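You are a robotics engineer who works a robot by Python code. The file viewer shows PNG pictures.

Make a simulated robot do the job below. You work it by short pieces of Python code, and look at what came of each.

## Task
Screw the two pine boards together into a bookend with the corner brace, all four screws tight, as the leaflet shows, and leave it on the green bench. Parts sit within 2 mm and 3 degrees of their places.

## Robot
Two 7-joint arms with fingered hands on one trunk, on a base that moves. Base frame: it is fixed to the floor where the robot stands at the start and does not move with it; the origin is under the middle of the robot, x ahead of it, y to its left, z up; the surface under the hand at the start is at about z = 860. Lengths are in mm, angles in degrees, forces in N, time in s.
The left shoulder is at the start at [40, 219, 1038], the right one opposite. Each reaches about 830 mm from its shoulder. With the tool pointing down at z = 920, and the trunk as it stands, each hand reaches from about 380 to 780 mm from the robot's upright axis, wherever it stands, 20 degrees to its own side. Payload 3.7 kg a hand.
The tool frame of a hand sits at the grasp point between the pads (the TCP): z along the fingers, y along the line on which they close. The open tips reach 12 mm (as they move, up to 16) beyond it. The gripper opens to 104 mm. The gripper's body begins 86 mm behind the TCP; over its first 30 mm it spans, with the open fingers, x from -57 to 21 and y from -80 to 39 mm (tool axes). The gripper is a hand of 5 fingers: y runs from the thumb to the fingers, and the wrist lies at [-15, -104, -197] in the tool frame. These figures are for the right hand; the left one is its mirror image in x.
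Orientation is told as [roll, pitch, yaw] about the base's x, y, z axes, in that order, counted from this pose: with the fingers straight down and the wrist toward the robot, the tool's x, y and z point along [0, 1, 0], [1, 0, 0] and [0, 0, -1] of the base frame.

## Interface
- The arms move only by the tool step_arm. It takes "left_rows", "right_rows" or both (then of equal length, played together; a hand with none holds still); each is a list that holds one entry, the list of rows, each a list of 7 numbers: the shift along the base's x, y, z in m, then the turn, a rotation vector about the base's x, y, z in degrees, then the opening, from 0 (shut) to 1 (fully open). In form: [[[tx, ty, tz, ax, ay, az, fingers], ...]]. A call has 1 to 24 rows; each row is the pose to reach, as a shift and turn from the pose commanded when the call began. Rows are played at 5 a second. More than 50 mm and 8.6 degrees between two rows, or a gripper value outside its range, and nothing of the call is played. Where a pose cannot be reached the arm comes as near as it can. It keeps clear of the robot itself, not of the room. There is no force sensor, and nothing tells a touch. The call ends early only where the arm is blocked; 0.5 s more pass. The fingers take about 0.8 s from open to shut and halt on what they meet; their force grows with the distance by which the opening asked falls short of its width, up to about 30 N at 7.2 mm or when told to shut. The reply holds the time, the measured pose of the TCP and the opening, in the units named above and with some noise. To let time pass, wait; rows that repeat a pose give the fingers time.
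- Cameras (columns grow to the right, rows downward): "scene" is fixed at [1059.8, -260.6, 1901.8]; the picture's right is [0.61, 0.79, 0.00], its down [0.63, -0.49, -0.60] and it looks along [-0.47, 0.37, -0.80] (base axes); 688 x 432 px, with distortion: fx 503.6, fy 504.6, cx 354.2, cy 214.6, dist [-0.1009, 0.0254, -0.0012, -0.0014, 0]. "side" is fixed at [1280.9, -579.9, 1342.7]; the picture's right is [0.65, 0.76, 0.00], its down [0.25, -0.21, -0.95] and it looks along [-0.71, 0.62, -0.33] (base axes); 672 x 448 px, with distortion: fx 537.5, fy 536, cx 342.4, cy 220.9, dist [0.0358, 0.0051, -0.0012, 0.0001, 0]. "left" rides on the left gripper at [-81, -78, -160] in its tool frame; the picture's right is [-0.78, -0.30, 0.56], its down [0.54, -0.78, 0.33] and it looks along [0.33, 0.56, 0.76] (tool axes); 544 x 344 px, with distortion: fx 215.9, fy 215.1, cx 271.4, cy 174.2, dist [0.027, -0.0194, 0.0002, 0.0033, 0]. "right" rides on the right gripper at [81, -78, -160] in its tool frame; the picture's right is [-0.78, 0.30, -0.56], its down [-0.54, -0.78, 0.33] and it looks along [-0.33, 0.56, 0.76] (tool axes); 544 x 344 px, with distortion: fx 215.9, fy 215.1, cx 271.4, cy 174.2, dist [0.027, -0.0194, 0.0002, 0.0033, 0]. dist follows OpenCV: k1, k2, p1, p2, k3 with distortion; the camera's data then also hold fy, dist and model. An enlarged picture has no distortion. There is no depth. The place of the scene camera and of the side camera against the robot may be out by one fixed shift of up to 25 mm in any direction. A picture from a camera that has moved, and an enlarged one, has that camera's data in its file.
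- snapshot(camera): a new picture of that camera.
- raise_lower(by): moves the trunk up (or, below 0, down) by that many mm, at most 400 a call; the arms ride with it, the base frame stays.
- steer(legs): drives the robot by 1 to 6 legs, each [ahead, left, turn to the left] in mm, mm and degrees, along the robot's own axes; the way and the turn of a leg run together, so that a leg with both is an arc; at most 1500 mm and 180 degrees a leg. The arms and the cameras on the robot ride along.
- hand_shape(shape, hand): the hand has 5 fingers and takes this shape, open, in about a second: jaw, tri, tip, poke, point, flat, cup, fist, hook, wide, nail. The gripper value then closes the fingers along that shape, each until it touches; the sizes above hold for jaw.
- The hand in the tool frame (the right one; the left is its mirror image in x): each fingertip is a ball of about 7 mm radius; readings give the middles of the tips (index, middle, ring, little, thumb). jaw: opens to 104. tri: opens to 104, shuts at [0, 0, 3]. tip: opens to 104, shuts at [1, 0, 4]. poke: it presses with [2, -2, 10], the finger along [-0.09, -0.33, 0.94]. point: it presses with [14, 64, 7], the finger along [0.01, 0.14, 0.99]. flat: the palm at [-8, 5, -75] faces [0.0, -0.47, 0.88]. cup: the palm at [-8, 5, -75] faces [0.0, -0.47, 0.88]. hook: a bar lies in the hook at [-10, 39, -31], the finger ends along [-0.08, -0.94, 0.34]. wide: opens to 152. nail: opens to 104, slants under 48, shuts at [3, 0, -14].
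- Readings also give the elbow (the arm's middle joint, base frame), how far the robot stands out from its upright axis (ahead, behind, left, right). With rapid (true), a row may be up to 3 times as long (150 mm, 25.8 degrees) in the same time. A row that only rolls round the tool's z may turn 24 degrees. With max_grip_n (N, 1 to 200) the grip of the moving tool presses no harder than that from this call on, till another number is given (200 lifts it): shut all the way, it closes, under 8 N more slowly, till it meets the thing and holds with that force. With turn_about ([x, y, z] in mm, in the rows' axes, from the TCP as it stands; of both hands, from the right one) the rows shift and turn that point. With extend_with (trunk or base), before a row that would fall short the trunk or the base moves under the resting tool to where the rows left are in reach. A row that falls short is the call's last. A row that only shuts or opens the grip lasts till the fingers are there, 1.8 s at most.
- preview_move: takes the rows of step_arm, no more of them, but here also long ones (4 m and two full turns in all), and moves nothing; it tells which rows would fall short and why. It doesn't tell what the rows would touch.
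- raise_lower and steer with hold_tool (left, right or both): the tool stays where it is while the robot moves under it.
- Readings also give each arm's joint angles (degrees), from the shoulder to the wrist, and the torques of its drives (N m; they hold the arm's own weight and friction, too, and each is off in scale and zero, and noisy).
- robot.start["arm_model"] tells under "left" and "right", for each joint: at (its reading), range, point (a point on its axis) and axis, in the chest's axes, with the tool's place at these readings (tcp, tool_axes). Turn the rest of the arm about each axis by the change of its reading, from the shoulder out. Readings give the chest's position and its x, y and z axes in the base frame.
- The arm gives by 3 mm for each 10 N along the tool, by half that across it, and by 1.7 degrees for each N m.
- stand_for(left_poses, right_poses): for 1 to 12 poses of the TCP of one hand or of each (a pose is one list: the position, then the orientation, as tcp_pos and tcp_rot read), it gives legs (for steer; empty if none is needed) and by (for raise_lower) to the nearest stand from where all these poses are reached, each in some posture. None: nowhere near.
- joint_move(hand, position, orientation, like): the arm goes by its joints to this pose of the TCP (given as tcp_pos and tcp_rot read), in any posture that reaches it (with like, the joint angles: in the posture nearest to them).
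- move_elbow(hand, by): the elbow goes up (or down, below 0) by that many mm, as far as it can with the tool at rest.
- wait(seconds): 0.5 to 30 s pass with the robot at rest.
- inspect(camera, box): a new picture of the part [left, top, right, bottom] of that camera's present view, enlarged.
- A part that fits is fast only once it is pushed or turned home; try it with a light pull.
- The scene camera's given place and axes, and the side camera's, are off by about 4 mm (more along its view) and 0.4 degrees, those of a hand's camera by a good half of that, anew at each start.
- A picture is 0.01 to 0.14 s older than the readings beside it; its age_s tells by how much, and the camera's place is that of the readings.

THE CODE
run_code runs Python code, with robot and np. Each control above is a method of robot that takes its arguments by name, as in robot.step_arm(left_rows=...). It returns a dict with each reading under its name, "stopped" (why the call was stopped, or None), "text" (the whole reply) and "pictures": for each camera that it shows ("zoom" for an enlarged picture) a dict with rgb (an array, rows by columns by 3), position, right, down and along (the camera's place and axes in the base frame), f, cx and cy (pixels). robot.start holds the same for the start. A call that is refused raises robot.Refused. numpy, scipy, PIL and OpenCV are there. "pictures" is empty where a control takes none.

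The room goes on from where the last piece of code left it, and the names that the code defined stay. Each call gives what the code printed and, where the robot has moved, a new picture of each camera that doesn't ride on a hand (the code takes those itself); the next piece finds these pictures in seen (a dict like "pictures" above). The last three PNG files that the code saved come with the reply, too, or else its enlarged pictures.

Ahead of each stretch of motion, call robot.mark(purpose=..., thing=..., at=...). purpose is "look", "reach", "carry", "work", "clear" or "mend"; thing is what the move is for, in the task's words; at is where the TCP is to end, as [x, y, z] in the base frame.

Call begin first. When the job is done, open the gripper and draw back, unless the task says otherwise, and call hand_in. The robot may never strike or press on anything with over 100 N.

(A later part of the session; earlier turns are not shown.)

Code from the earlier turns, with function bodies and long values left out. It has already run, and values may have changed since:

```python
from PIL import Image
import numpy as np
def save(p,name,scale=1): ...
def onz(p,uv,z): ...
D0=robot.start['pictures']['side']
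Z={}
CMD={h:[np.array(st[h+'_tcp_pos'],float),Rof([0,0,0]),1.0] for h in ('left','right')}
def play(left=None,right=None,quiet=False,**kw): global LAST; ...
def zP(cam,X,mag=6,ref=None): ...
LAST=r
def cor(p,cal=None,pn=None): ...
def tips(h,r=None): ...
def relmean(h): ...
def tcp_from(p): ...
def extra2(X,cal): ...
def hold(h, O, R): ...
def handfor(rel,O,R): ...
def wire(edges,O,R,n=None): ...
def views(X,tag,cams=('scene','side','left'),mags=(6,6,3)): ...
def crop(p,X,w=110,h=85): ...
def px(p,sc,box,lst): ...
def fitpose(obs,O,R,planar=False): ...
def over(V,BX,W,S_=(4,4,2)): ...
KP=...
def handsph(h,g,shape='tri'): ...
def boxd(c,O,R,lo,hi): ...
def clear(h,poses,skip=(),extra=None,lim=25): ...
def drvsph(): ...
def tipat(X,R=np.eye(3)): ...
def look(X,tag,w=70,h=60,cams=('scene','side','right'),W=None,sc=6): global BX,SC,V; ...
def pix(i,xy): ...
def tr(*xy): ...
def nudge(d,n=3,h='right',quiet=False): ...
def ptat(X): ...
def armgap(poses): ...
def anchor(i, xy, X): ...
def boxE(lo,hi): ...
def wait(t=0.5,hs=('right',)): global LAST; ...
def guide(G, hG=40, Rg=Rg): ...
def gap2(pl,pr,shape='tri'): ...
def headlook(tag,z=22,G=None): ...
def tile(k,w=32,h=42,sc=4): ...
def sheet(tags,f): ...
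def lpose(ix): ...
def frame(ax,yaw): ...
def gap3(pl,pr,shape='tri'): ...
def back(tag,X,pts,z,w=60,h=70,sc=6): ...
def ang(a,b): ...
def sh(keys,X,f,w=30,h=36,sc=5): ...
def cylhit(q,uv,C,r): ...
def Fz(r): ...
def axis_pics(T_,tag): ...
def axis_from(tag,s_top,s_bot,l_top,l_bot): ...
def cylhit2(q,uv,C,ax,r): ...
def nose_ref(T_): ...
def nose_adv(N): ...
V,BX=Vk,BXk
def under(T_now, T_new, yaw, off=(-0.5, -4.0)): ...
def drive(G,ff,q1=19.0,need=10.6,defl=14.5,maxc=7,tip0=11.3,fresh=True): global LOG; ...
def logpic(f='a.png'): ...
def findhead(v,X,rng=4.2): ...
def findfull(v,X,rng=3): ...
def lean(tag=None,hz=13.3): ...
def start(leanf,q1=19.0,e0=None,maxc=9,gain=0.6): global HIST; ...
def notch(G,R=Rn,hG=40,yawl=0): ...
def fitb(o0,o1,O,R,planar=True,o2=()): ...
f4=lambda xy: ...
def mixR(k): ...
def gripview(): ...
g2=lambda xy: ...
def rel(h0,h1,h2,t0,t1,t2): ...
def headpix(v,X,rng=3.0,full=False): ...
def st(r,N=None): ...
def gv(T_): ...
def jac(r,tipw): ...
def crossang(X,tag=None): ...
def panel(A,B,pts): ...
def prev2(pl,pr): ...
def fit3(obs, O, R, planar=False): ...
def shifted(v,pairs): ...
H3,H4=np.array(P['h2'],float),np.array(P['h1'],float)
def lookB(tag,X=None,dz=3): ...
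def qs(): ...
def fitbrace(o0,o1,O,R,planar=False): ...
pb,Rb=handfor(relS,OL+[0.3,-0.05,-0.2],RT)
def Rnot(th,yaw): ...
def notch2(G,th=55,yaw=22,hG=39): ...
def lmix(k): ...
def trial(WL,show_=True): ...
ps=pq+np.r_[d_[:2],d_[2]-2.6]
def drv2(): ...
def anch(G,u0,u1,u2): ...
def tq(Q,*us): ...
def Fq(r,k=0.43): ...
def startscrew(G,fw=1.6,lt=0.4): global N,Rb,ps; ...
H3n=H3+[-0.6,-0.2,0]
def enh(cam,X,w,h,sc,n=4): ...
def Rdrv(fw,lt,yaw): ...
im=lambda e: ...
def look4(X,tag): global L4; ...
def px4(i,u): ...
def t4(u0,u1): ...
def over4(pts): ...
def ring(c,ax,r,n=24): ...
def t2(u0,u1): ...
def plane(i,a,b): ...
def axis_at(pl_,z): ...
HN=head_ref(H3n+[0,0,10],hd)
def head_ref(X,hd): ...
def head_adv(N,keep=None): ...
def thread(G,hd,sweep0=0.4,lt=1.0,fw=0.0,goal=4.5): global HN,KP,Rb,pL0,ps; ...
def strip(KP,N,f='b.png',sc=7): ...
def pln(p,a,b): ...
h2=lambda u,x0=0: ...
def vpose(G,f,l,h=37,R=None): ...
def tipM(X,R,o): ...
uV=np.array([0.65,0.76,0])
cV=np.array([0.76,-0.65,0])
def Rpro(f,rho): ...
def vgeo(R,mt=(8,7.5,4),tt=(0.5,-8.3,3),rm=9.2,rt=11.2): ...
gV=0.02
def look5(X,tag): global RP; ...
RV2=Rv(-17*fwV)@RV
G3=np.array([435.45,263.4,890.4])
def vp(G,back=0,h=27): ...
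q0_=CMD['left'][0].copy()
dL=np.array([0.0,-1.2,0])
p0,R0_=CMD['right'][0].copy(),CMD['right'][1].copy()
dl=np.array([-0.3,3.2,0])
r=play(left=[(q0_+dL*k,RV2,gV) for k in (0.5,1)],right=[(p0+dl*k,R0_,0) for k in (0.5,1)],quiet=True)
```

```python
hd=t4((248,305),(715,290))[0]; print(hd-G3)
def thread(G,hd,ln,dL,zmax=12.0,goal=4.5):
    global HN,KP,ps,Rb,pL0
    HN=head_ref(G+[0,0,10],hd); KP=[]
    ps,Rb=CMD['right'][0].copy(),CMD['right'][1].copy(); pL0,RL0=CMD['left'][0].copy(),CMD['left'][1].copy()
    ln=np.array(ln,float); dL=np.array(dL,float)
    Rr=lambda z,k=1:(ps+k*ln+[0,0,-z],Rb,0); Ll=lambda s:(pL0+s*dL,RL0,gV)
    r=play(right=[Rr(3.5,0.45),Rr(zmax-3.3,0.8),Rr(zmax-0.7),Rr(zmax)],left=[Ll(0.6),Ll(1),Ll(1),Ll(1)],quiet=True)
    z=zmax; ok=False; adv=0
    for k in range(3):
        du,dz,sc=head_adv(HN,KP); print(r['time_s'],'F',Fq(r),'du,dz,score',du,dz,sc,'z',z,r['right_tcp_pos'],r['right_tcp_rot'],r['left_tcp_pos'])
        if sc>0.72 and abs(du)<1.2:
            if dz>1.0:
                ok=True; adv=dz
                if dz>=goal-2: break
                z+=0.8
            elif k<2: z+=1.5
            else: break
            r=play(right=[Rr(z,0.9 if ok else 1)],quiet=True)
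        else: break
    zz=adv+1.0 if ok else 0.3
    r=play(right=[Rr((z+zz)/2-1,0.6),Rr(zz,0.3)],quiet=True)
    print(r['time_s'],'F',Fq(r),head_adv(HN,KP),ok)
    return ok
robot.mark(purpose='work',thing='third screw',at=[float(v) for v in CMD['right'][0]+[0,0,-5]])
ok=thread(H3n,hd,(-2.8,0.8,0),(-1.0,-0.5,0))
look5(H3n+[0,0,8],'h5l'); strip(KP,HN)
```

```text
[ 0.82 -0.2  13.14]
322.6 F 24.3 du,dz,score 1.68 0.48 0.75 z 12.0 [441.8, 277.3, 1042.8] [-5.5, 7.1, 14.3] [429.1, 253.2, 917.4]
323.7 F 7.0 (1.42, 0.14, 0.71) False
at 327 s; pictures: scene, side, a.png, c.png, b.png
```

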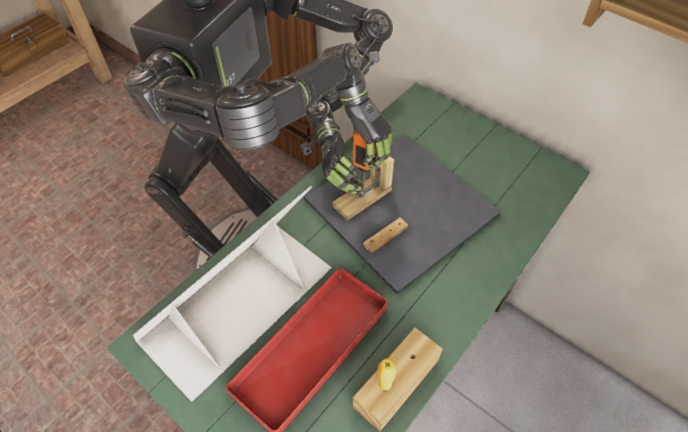

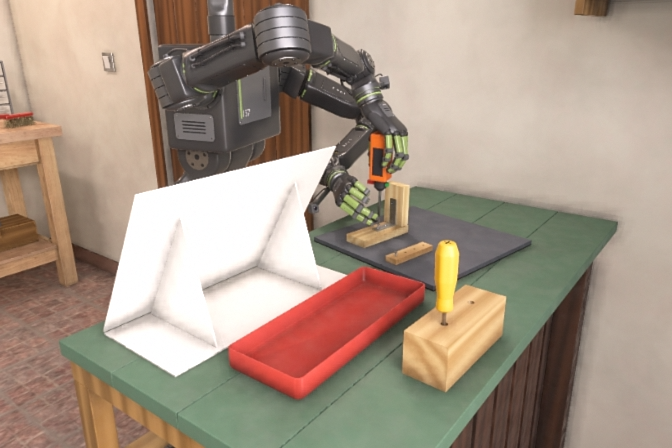

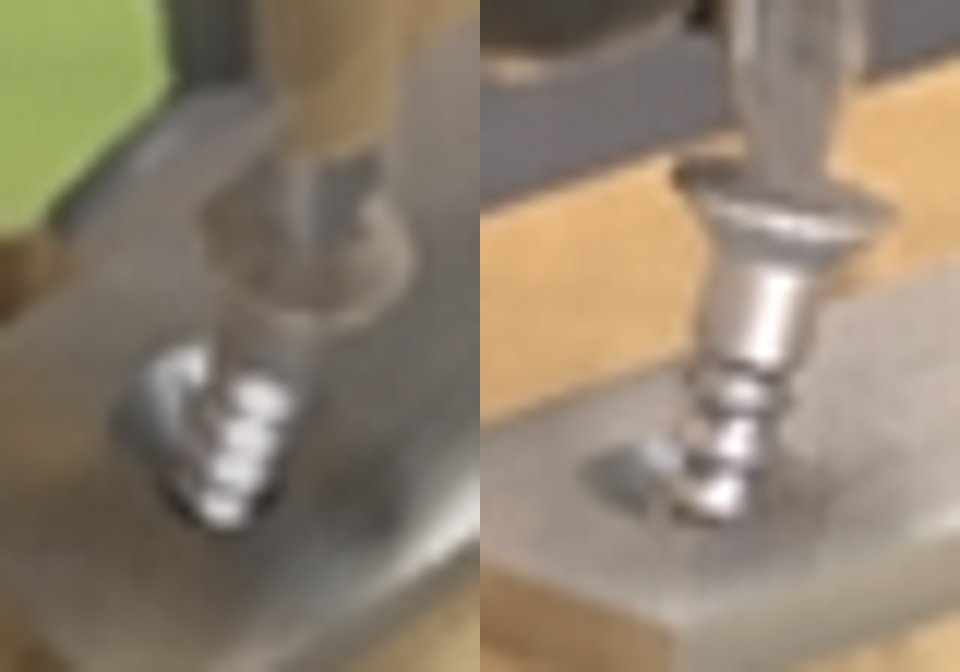

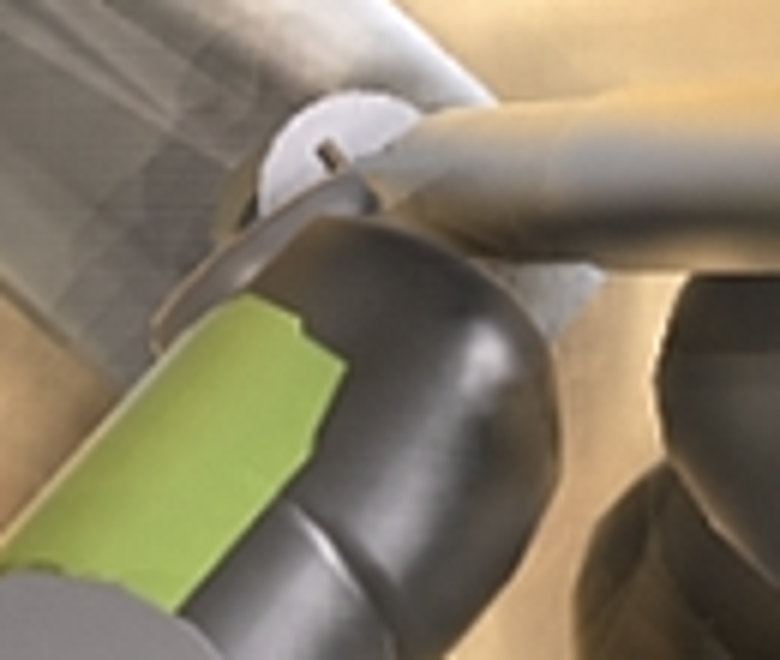

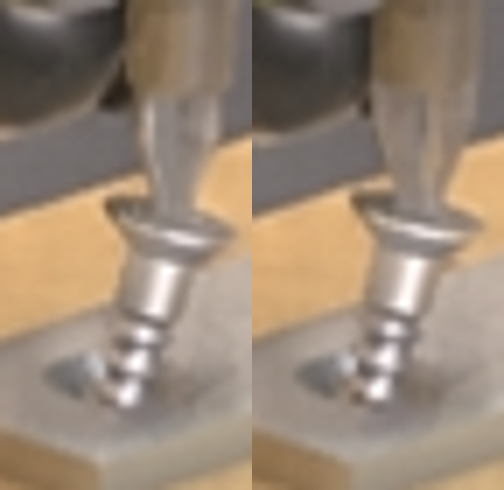

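```python
print(LAST['right_tcp_pos'],LAST['right_tcp_rot'],CMD['right'][0],LAST['right_fingertips'])
print(LAST['left_tcp_pos'],LAST['left_tcp_rot'],CMD['left'][0],LAST['left_fingertips'])
hd=t4((307,245),(785,200))[0]; print(hd-G3); print(tips('left')[[1,4]]-G3)
print([k for k in LAST if 'chest' in k or 'trunk' in k], [LAST[k] for k in LAST if 'chest' in k or 'trunk' in k])
a=Z['h5kside']; b=Z['h5lside']
ims=[p['rgb'][100:260,240:400] for p in (a,KP[0],KP[1])]
Image.fromarray(np.hstack(ims)).resize((480*3,160*3),Image.BICUBIC).save('a.png')
print(a['cx'],a['cy'],KP[0]['cx'],KP[0]['cy'])
Image.fromarray(L4[2][4]).save('b.png')
```

```text
[442.1, 273.9, 1045.2] [-5.4, 7.5, 14.3] [ 442.93  272.94 1040.54] [[6.7, 21.4, 3.6], [-11.3, 25.6, 3.5], [-28.8, 26.7, -0.2], [-42.7, 20.8, -11.9], [-6.2, -28.2, 2.9]]
[430.6, 253.8, 917.3] [62.0, -17.0, -62.0] [430.54 253.87 917.4 ] [[-8.8, 8.2, 3.9], [9.3, 8.5, 4.7], [25.3, -6.4, -55.0], [35.9, -8.7, -61.4], [0.9, -9.4, 3.1]]
[ 1.43  1.96 12.67]
[[  5.66 -11.23  35.13]
 [ -6.19  -0.35  23.52]]
['trunk travel left (down, up)', 'chest position', 'chest axes'] [[-463.0, 8.0], [31.3, 97.5, 1225.7], [[0.8771, 0.4803, -0.0029], [-0.4803, 0.8771, 0.0], [0.0025, 0.0014, 1.0]]]
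124.3 196.1 124.3 196.1
at 327 s; pictures: a.png, b.png
```

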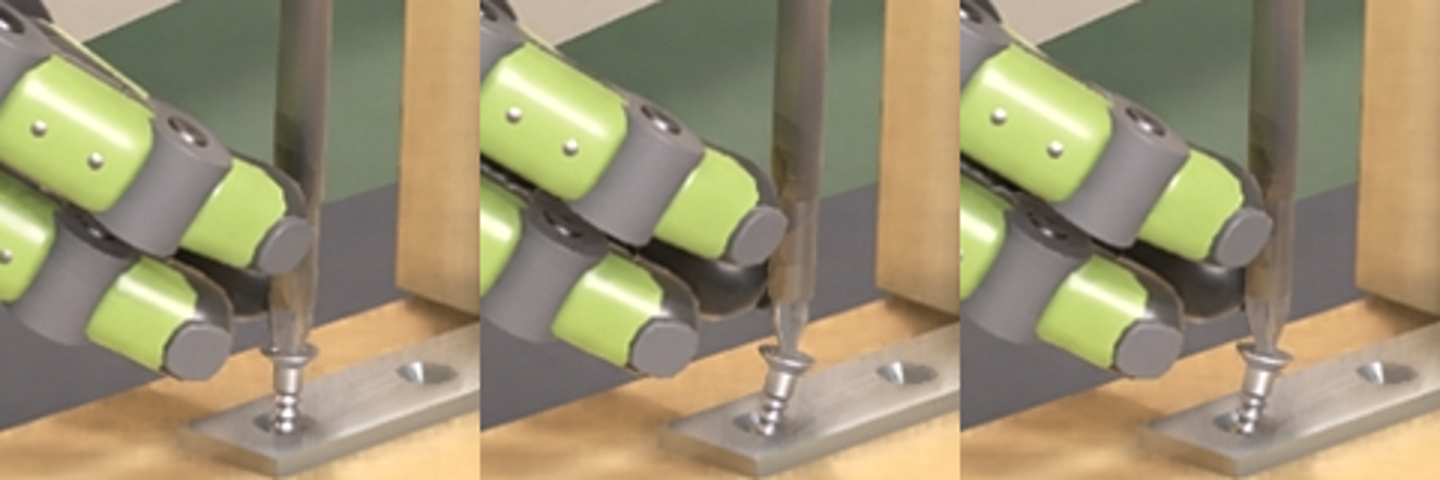

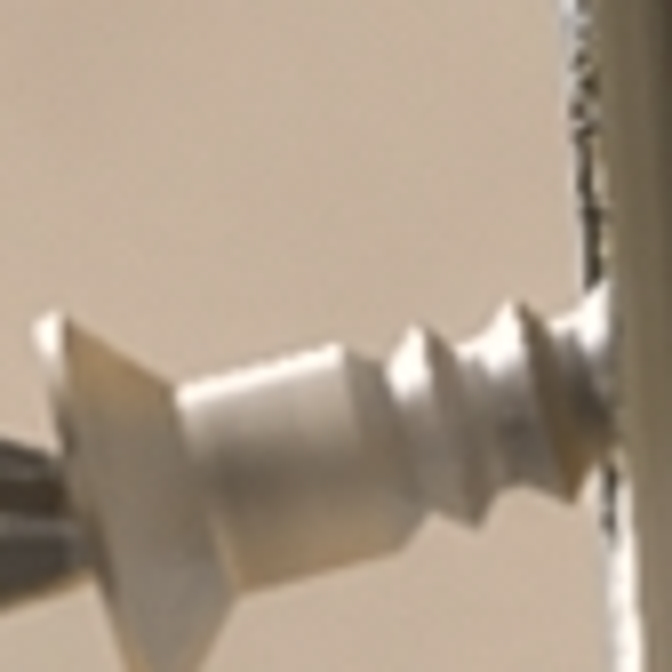

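```python
q0_=CMD['left'][0].copy()
p0,R0_=CMD['right'][0].copy(),CMD['right'][1].copy(); dl=np.array([-2.8,-2.4,0])
robot.mark(purpose='mend',thing='third screw',at=[float(v) for v in p0+dl])
r=play(left=[(q0_+[-0.2,y,0],RV2,gV) for y in (1.2,2.4,3.0,2.2)],right=[(p0+dl*k,R0_,0) for k in (0.35,0.7,1,1)],quiet=True)
print(r['time_s'],r['stopped'],'F',Fq(r),r['right_tcp_pos'],r['right_tcp_rot'],CMD['right'][0],r['left_tcp_pos'],CMD['left'][0],r['left_fingertips'])
look5(H3n+[0,0,11],'h5m')
```

```text
328.5 None F 7.8 [439.8, 272.4, 1045.0] [-5.2, 7.3, 14.5] [ 440.13  270.54 1040.54] [430.1, 257.1, 917.7] [430.34 256.07 917.4 ] [[-8.8, 8.2, 3.9], [7.9, 8.4, 4.5], [25.3, -6.4, -55.0], [35.9, -8.7, -61.4], [0.1, -10.2, 3.3]]
at 331 s; pictures: scene, side, a.png, b.png, c.png
```

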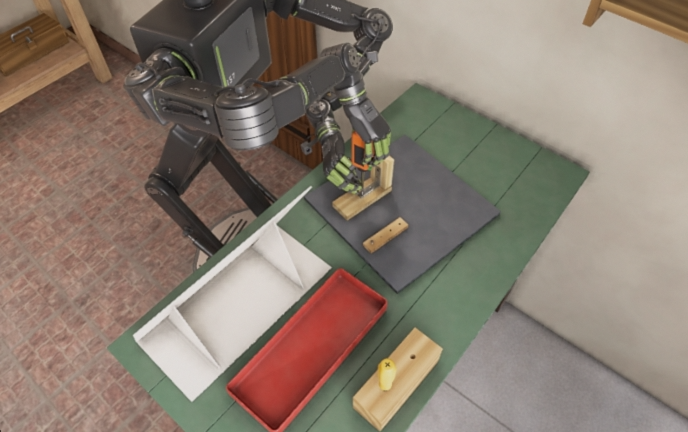

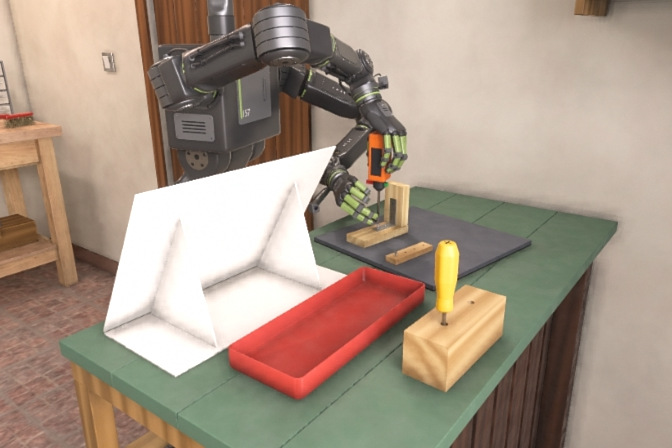

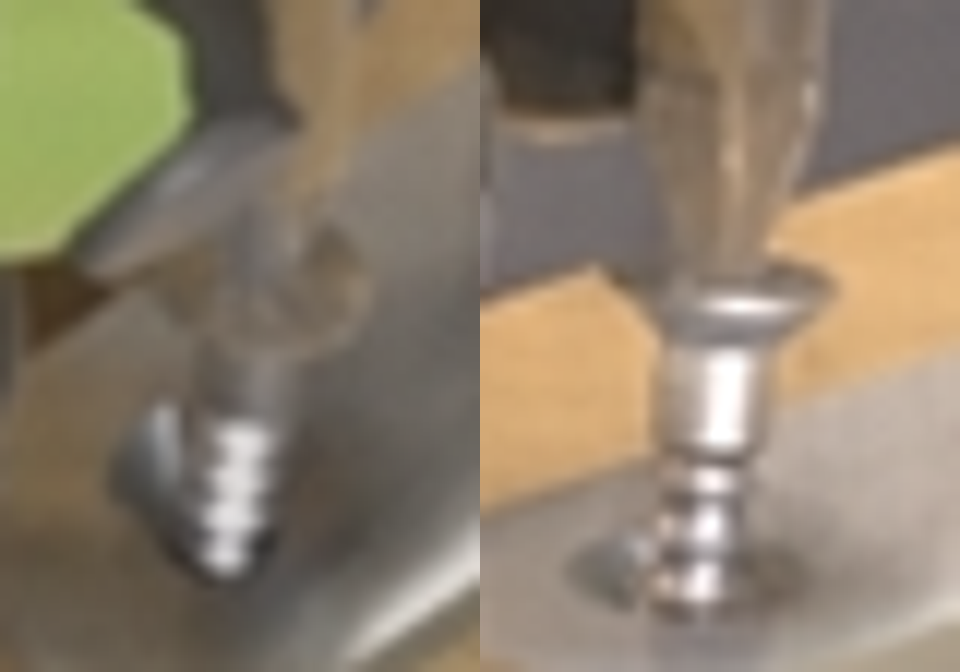

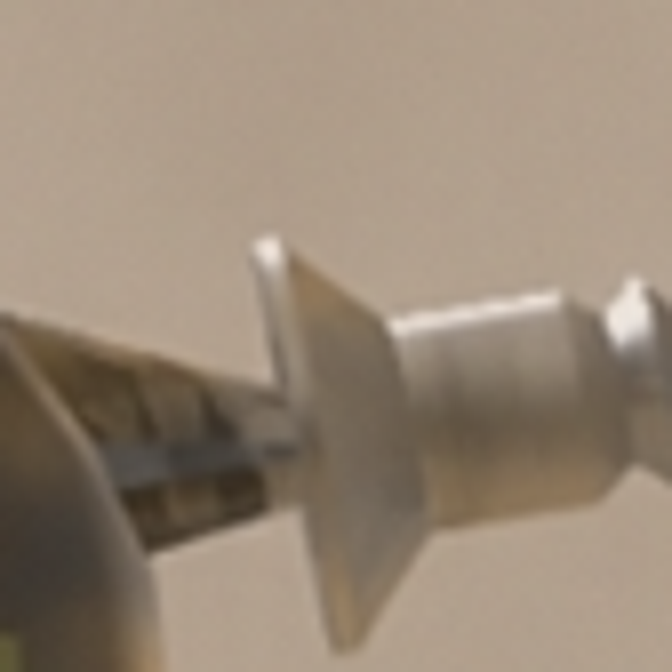

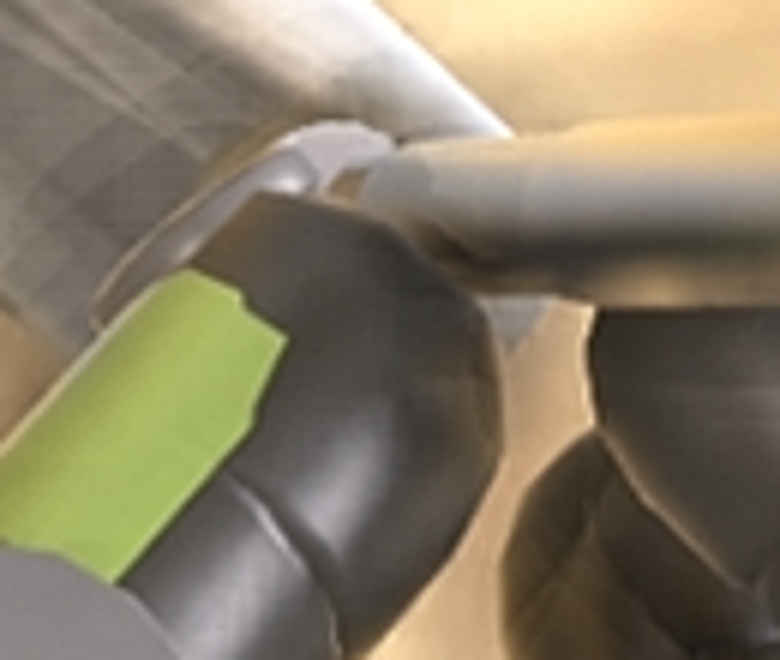

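```python
q0_=CMD['left'][0].copy()
p0,R0_=CMD['right'][0].copy(),CMD['right'][1].copy(); dl=np.array([0,-1.3,0])
robot.mark(purpose='mend',thing='third screw',at=[float(v) for v in p0+dl])
r=play(left=[(q0_+[0,y,0],RV2,gV) for y in (-1.0,-1.7,-1.7)],right=[(p0+dl*k,R0_,0) for k in (0.5,1,1)],quiet=True)
print(r['time_s'],r['stopped'],'F',Fq(r),r['right_tcp_pos'],r['right_tcp_rot'],CMD['right'][0],r['left_tcp_pos'],CMD['left'][0],r['left_fingertips'])
look5(H3n+[0,0,11],'h5n')
```

```text
332.6 None F 7.6 [440.8, 271.1, 1045.4] [-5.1, 7.5, 14.3] [ 440.13  269.24 1040.54] [428.5, 255.9, 919.6] [430.34 254.37 917.4 ] [[-8.8, 8.2, 3.9], [7.9, 8.4, 4.5], [25.3, -6.4, -55.0], [35.9, -8.7, -61.4], [1.1, -10.2, 3.1]]
at 336 s; pictures: scene, side, a.png, b.png, c.png
```

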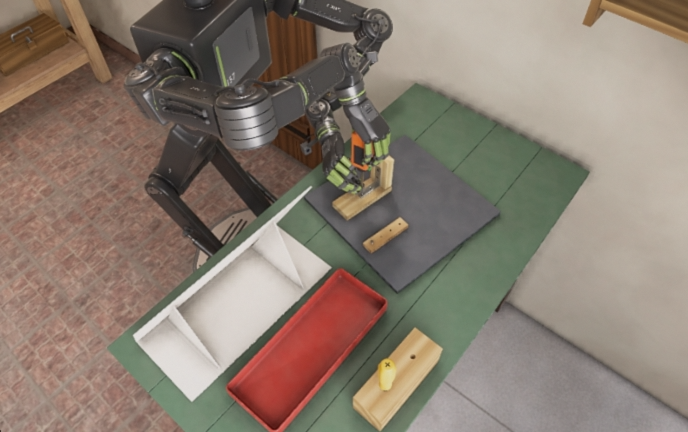

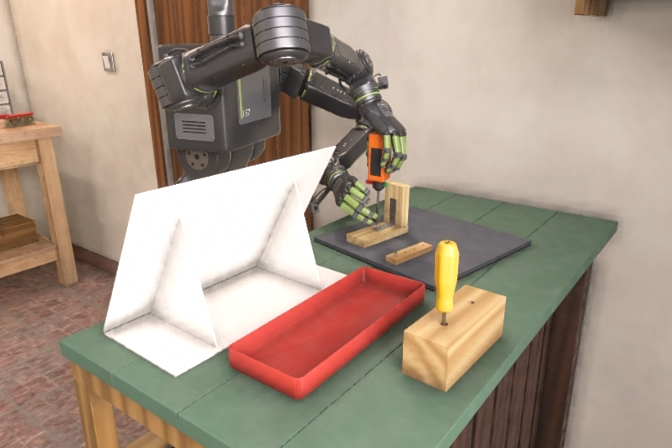

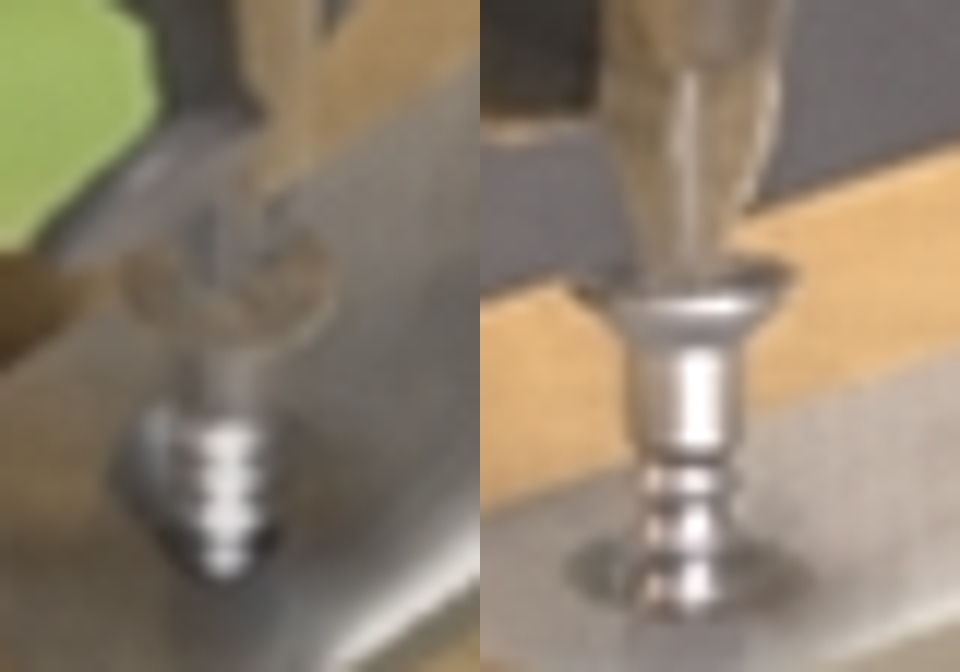

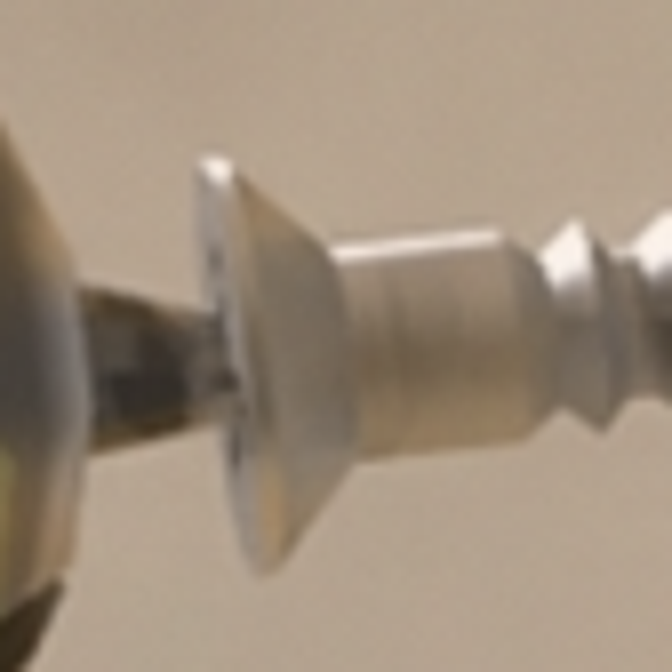

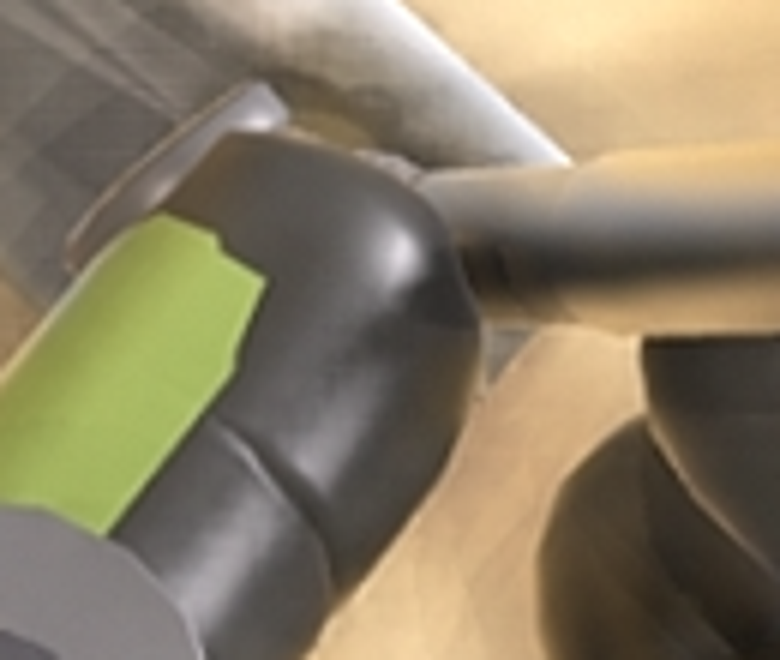

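```python
hd=t4((228,280),(687,278))[0]
def thread2(G,hd,z0,ln,step=0.9,nmax=4,goal=4.5,u0=0.0,zoff=-2.8):
    global HN,KP,KL,ps,Rb,pL0
    HN=head_ref(G+[0,0,10],hd); KP=[]; KL=[]
    ps,Rb=CMD['right'][0].copy(),CMD['right'][1].copy(); pL0,RL0=CMD['left'][0].copy(),CMD['left'][1].copy()
    ln=np.array(ln,float); dR=ln.copy(); dLl=np.zeros(3); z=z0; ok=False; adv=0
    r=play(right=[(ps+0.6*ln+[0,0,-0.6*z],Rb,0),(ps+ln+[0,0,-z],Rb,0)],quiet=True)
    for k in range(nmax+1):
        du,dz,sc=head_adv(HN,KP); print(r['time_s'],'F',Fq(r),'du,dz,score',du,dz,sc,'z',round(z,1),r['right_tcp_pos'],r['right_tcp_rot'],r['left_tcp_pos'])
        if sc>0.72 and abs(du+u0)<1.0 and dz>1.5:
            ok=True; adv=dz
            if dz>=goal-2 or k==nmax: break
            z+=1.0; r=play(right=[(ps+dR+[0,0,-z],Rb,0)],quiet=True); continue
        KL.append(zP('left',G+[0,0,8],6))
        if sc<=0.66 or abs(du+u0)>2.2 or k==nmax: break
        e=np.clip(du+u0,-1.5,1.5)
        dR1=dR+step*cV-0.9*e*uV; dL1=dLl+step*cV-0.4*e*uV; z+=0.4
        r=play(right=[(ps+(dR+dR1)/2+[0,0,-z],Rb,0),(ps+dR1+[0,0,-z],Rb,0)],left=[(pL0+(dLl+dL1)/2,RL0,gV),(pL0+dL1,RL0,gV)],quiet=True)
        dR,dLl=dR1,dL1
    zz=adv+1.2+zoff+1.0 if ok else zoff
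    rest=dR-ln
    r=play(right=[(ps+rest+0.4*ln+[0,0,-(z+zz)/2+1],Rb,0),(ps+rest+[0,0,-zz],Rb,0)],quiet=True)
    print(r['time_s'],'F',Fq(r),head_adv(HN,KP),ok)
    return ok
robot.mark(purpose='work',thing='third screw',at=[float(v) for v in CMD['right'][0]+[0,0,-5]])
ok=thread2(H3n,hd,5.6,(0.4,-1.7,0))
look5(H3n+[0,0,8],'h5o'); strip(KP,HN)
if KL:
    ims=[]
    for p in KL:
        b=crop(p,H3n+[0,0,8],50,40); ims.append(np.array(Image.fromarray(p['rgb']).crop(b).resize((300,240),Image.BICUBIC)))
    Image.fromarray(np.hstack(ims)).save('c.png')
```

```text
337.0 F 16.9 du,dz,score 0.04 0.44 0.97 z 5.6 [440.0, 271.7, 1044.5] [-5.0, 7.6, 14.5] [427.5, 254.3, 918.6]
338.9 F 15.4 du,dz,score 0.1 0.56 0.93 z 6.0 [440.7, 269.7, 1043.7] [-4.9, 7.7, 14.5] [427.5, 254.5, 918.8]
340.8 F 15.1 du,dz,score 0.05 0.85 0.94 z 6.4 [440.7, 269.2, 1044.6] [-4.9, 7.8, 14.4] [428.5, 255.2, 917.3]
342.7 F 15.9 du,dz,score 0.14 1.67 0.77 z 6.8 [442.5, 270.0, 1043.4] [-4.9, 7.8, 14.4] [432.3, 254.1, 917.3]
343.8 F 17.6 du,dz,score 1.86 -2.52 0.67 z 7.8 [442.9, 269.7, 1043.0] [-5.0, 7.6, 14.5] [429.8, 250.9, 918.4]
345.7 F 4.3 (0.81, 7.27, 0.52) True
at 349 s; pictures: scene, side, a.png, b.png, c.png
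```

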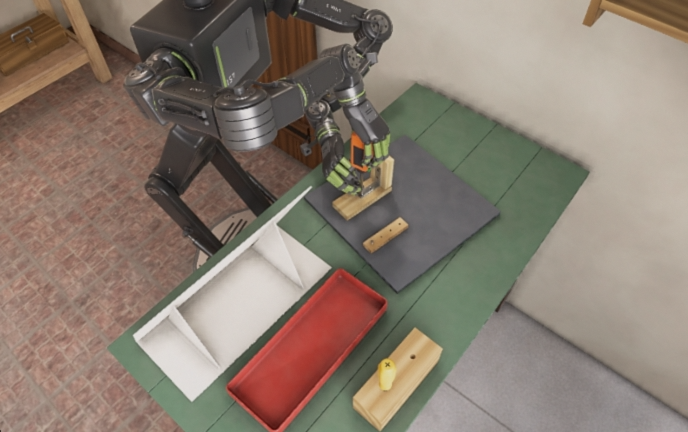

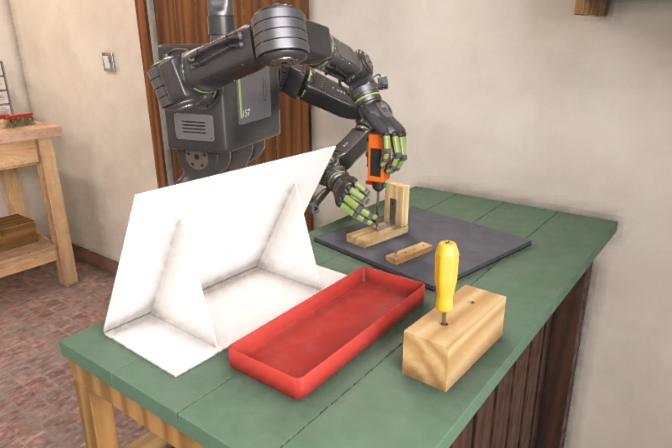

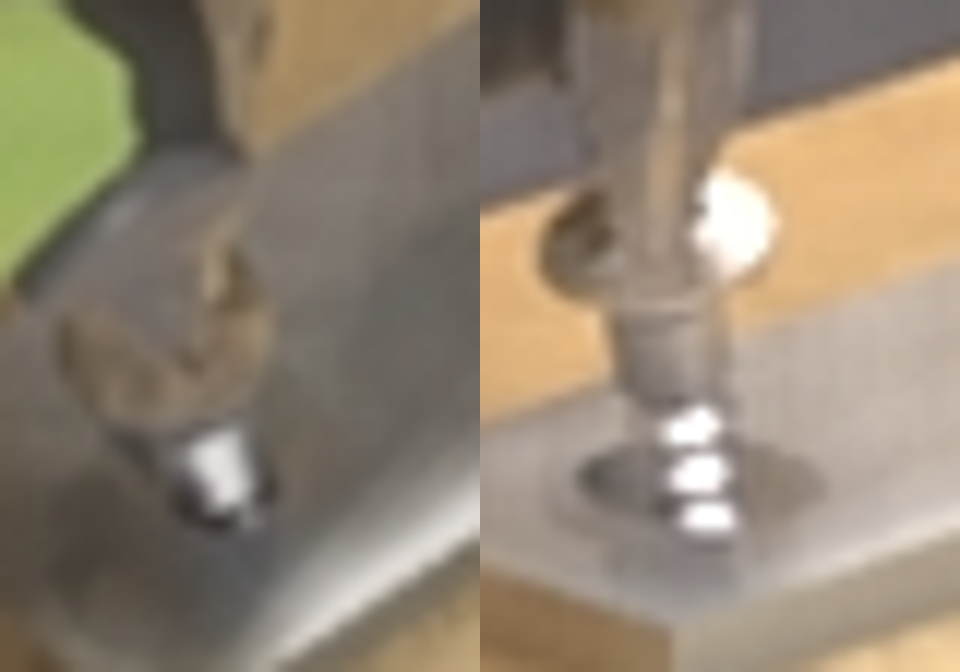

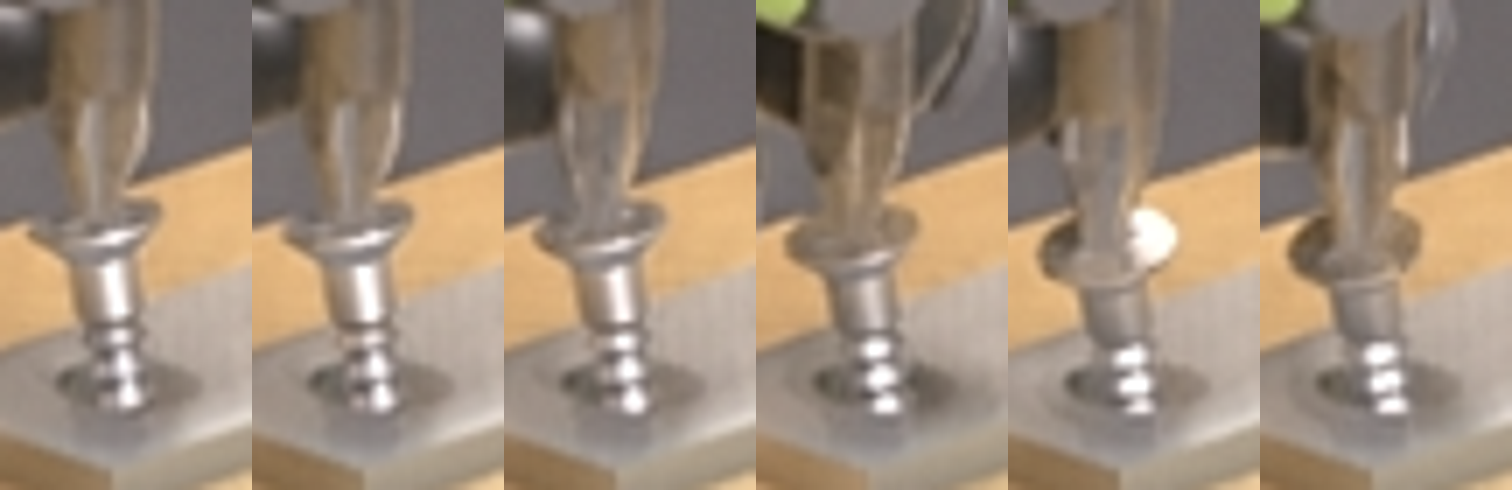

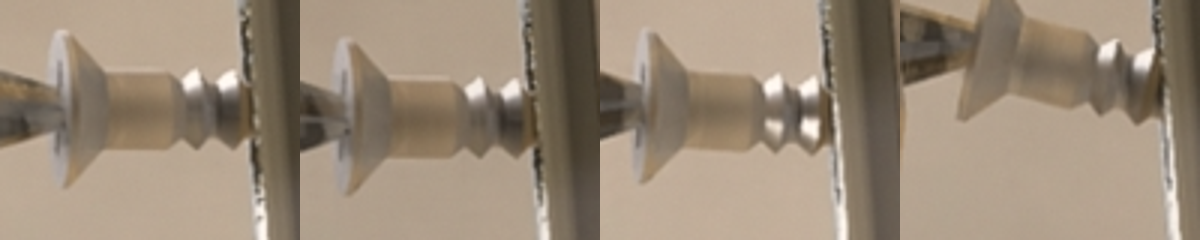

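```python
print(LAST['right_tcp_pos'],LAST['right_tcp_rot'],CMD['right'][0],LAST['right_fingertips'])
print(LAST['left_tcp_pos'],LAST['left_tcp_rot'],CMD['left'][0],LAST['left_fingertips'])
hd=t4((165,335),(660,238))[0]; print(hd-G3); print(tips('left')[[1,4]]-G3)
GV=[zP('side',H3n+[0,0,60],6,D0)]
Image.fromarray(GV[0]['rgb'][:,170:500]).resize((660,896),Image.BICUBIC).save('a.png')
PR=zP('right',H3n+[0,0,40],6); save(PR,'b.png',2)
```

```text
[442.1, 269.5, 1043.7] [-5.3, 7.6, 14.2] [ 442.07  267.36 1039.47] [[6.0, 21.6, 4.3], [-10.3, 24.5, 3.1], [-27.9, 27.8, 0.5], [-42.7, 20.8, -11.9], [-7.9, -27.6, 1.5]]
[431.4, 252.1, 916.4] [62.1, -17.0, -61.9] [432.34 252.56 917.4 ] [[-8.8, 8.2, 3.9], [9.3, 8.6, 3.3], [25.3, -6.4, -55.0], [35.9, -8.7, -61.4], [-0.3, -10.7, 3.0]]
[ 2.01 -4.68 13.07]
[[  5.32 -13.41  34.9 ]
 [ -6.42  -1.52  21.28]]
at 352 s; pictures: a.png, b.png
```

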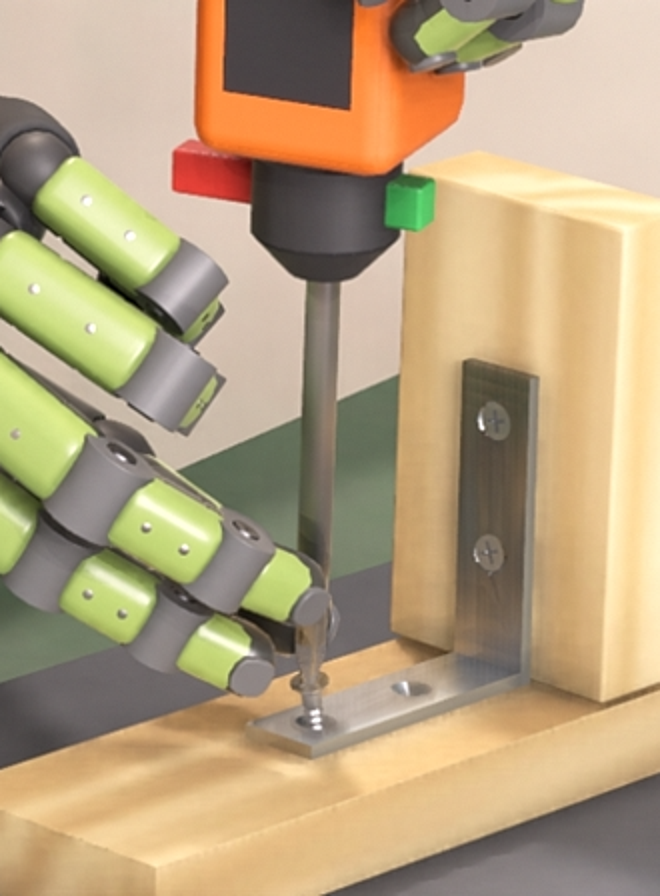

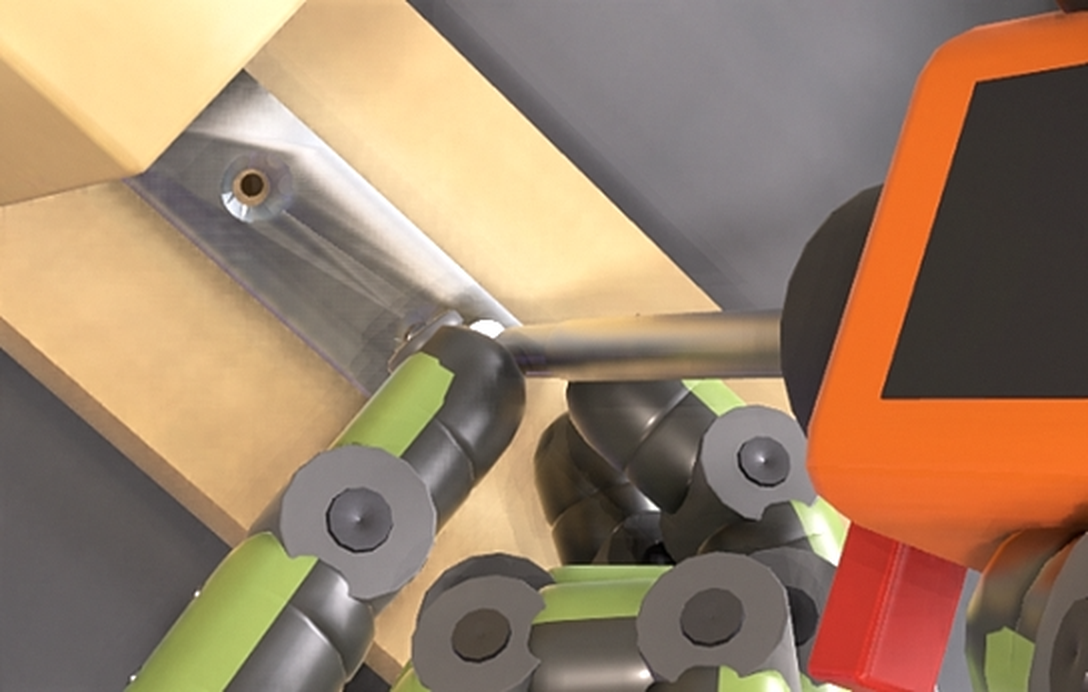

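```python
pS=pln(GV[0],h2((322.5,285),170),h2((312,640),170)); pRr=pln(PR,h2((540,351)),h2((778,344)))
ax=np.cross(pS[1],pRr[1]); ax=ax/ax[2]; print('axis deg x,y',np.degrees(ax[:2]), 'u,c',np.degrees(ax@uV),np.degrees(ax@cV))
look(G3+(H4-H3)+[0,0,3],'h5p',w=25,h=20,cams=('scene','side'),sc=12)
```

```text
axis deg x,y [ 4.38 -3.7 ] u,c 0.03621800734709844 5.733048589040987
at 354 s; pictures: a.png, b.png
```

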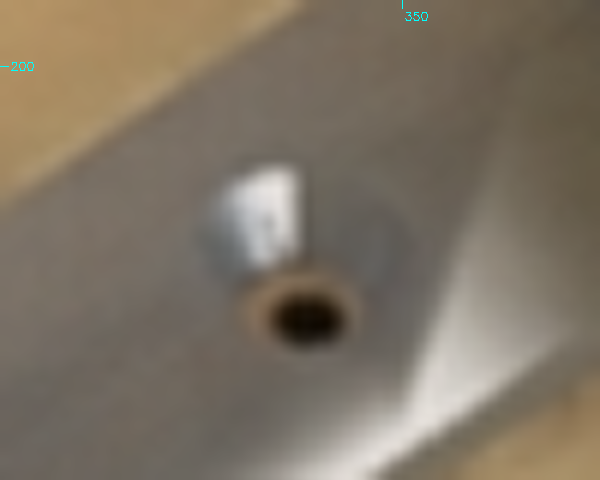

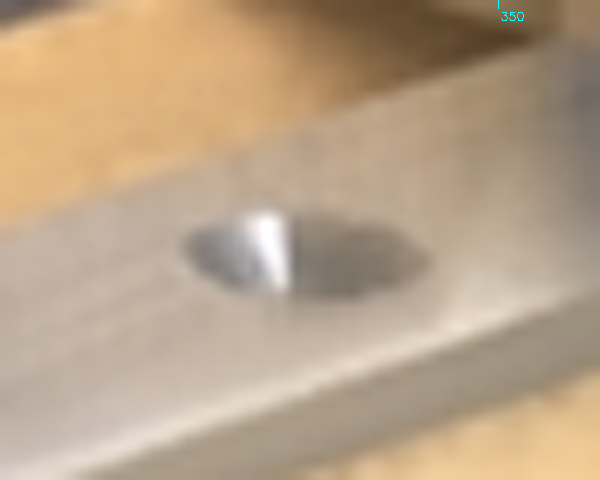

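```python
G4=onz(cor(V[0]),pix(0,(307,320)),890.4); print('pilot4',G4,'-> hole3',G4-(H4-H3))
PL=zP('left',G3+[0,0,65],2.2); save(PL,'a.png',2)
```

```text
pilot4 [434.76 290.75 890.4 ] -> hole3 [436.02 262.74 890.44]
at 356 s; pictures: a.png
```

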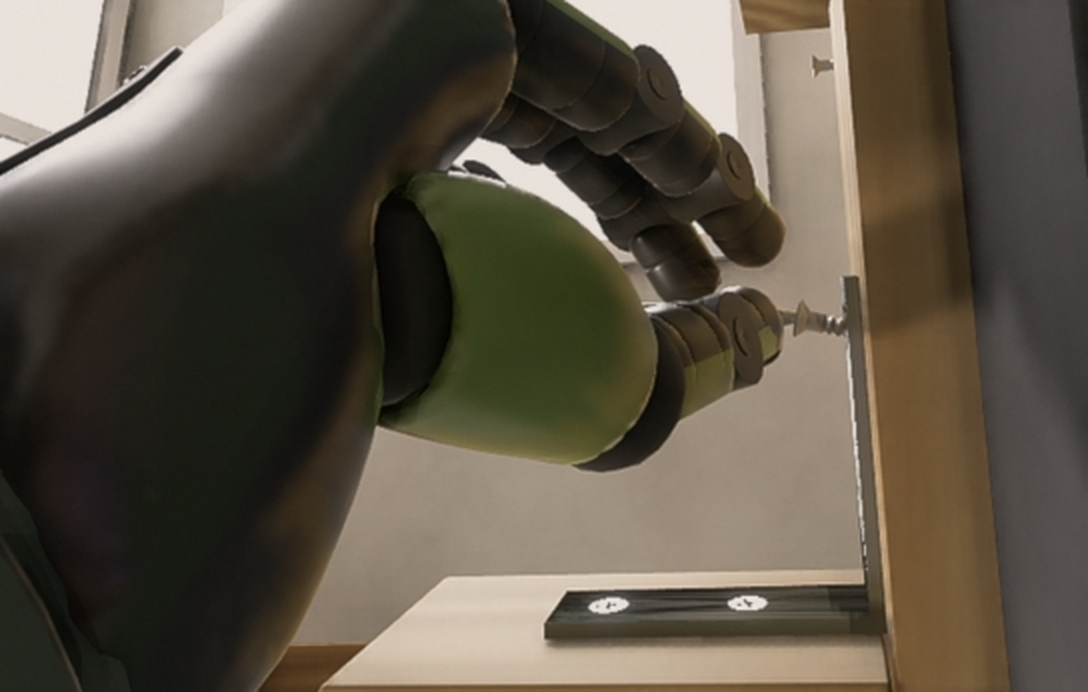

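```python
G3=np.array([435.9,262.7,890.4])
q0_=CMD['left'][0].copy(); dL=np.array([-2.0,3.3,0])
p0,R0_=CMD['right'][0].copy(),CMD['right'][1].copy(); dl=np.array([-1.6,5.0,0.3])
robot.mark(purpose='mend',thing='third screw',at=[float(v) for v in p0+dl])
ks=(0.3,0.6,0.85,1)
r=play(left=[(q0_+dL*k,RV2,gV) for k in ks],right=[(p0+dl*k,R0_,0) for k in ks],quiet=True)
print(r['time_s'],r['stopped'],'F',Fq(r),r['right_tcp_pos'],r['right_tcp_rot'],CMD['right'][0],r['left_tcp_pos'],CMD['left'][0],r['left_fingertips'])
look5(H3n+[0,0,11],'h5q')
```

```text
357.8 None F 7.9 [441.7, 272.7, 1044.1] [-5.7, 7.4, 14.2] [ 440.47  272.36 1039.77] [429.8, 254.0, 919.0] [430.34 255.86 917.4 ] [[-8.8, 8.2, 3.9], [8.3, 7.9, 4.9], [25.3, -6.4, -55.0], [35.9, -8.7, -61.4], [0.5, -9.0, 3.9]]
at 358 s; pictures: scene, side, a.png, b.png, c.png
```

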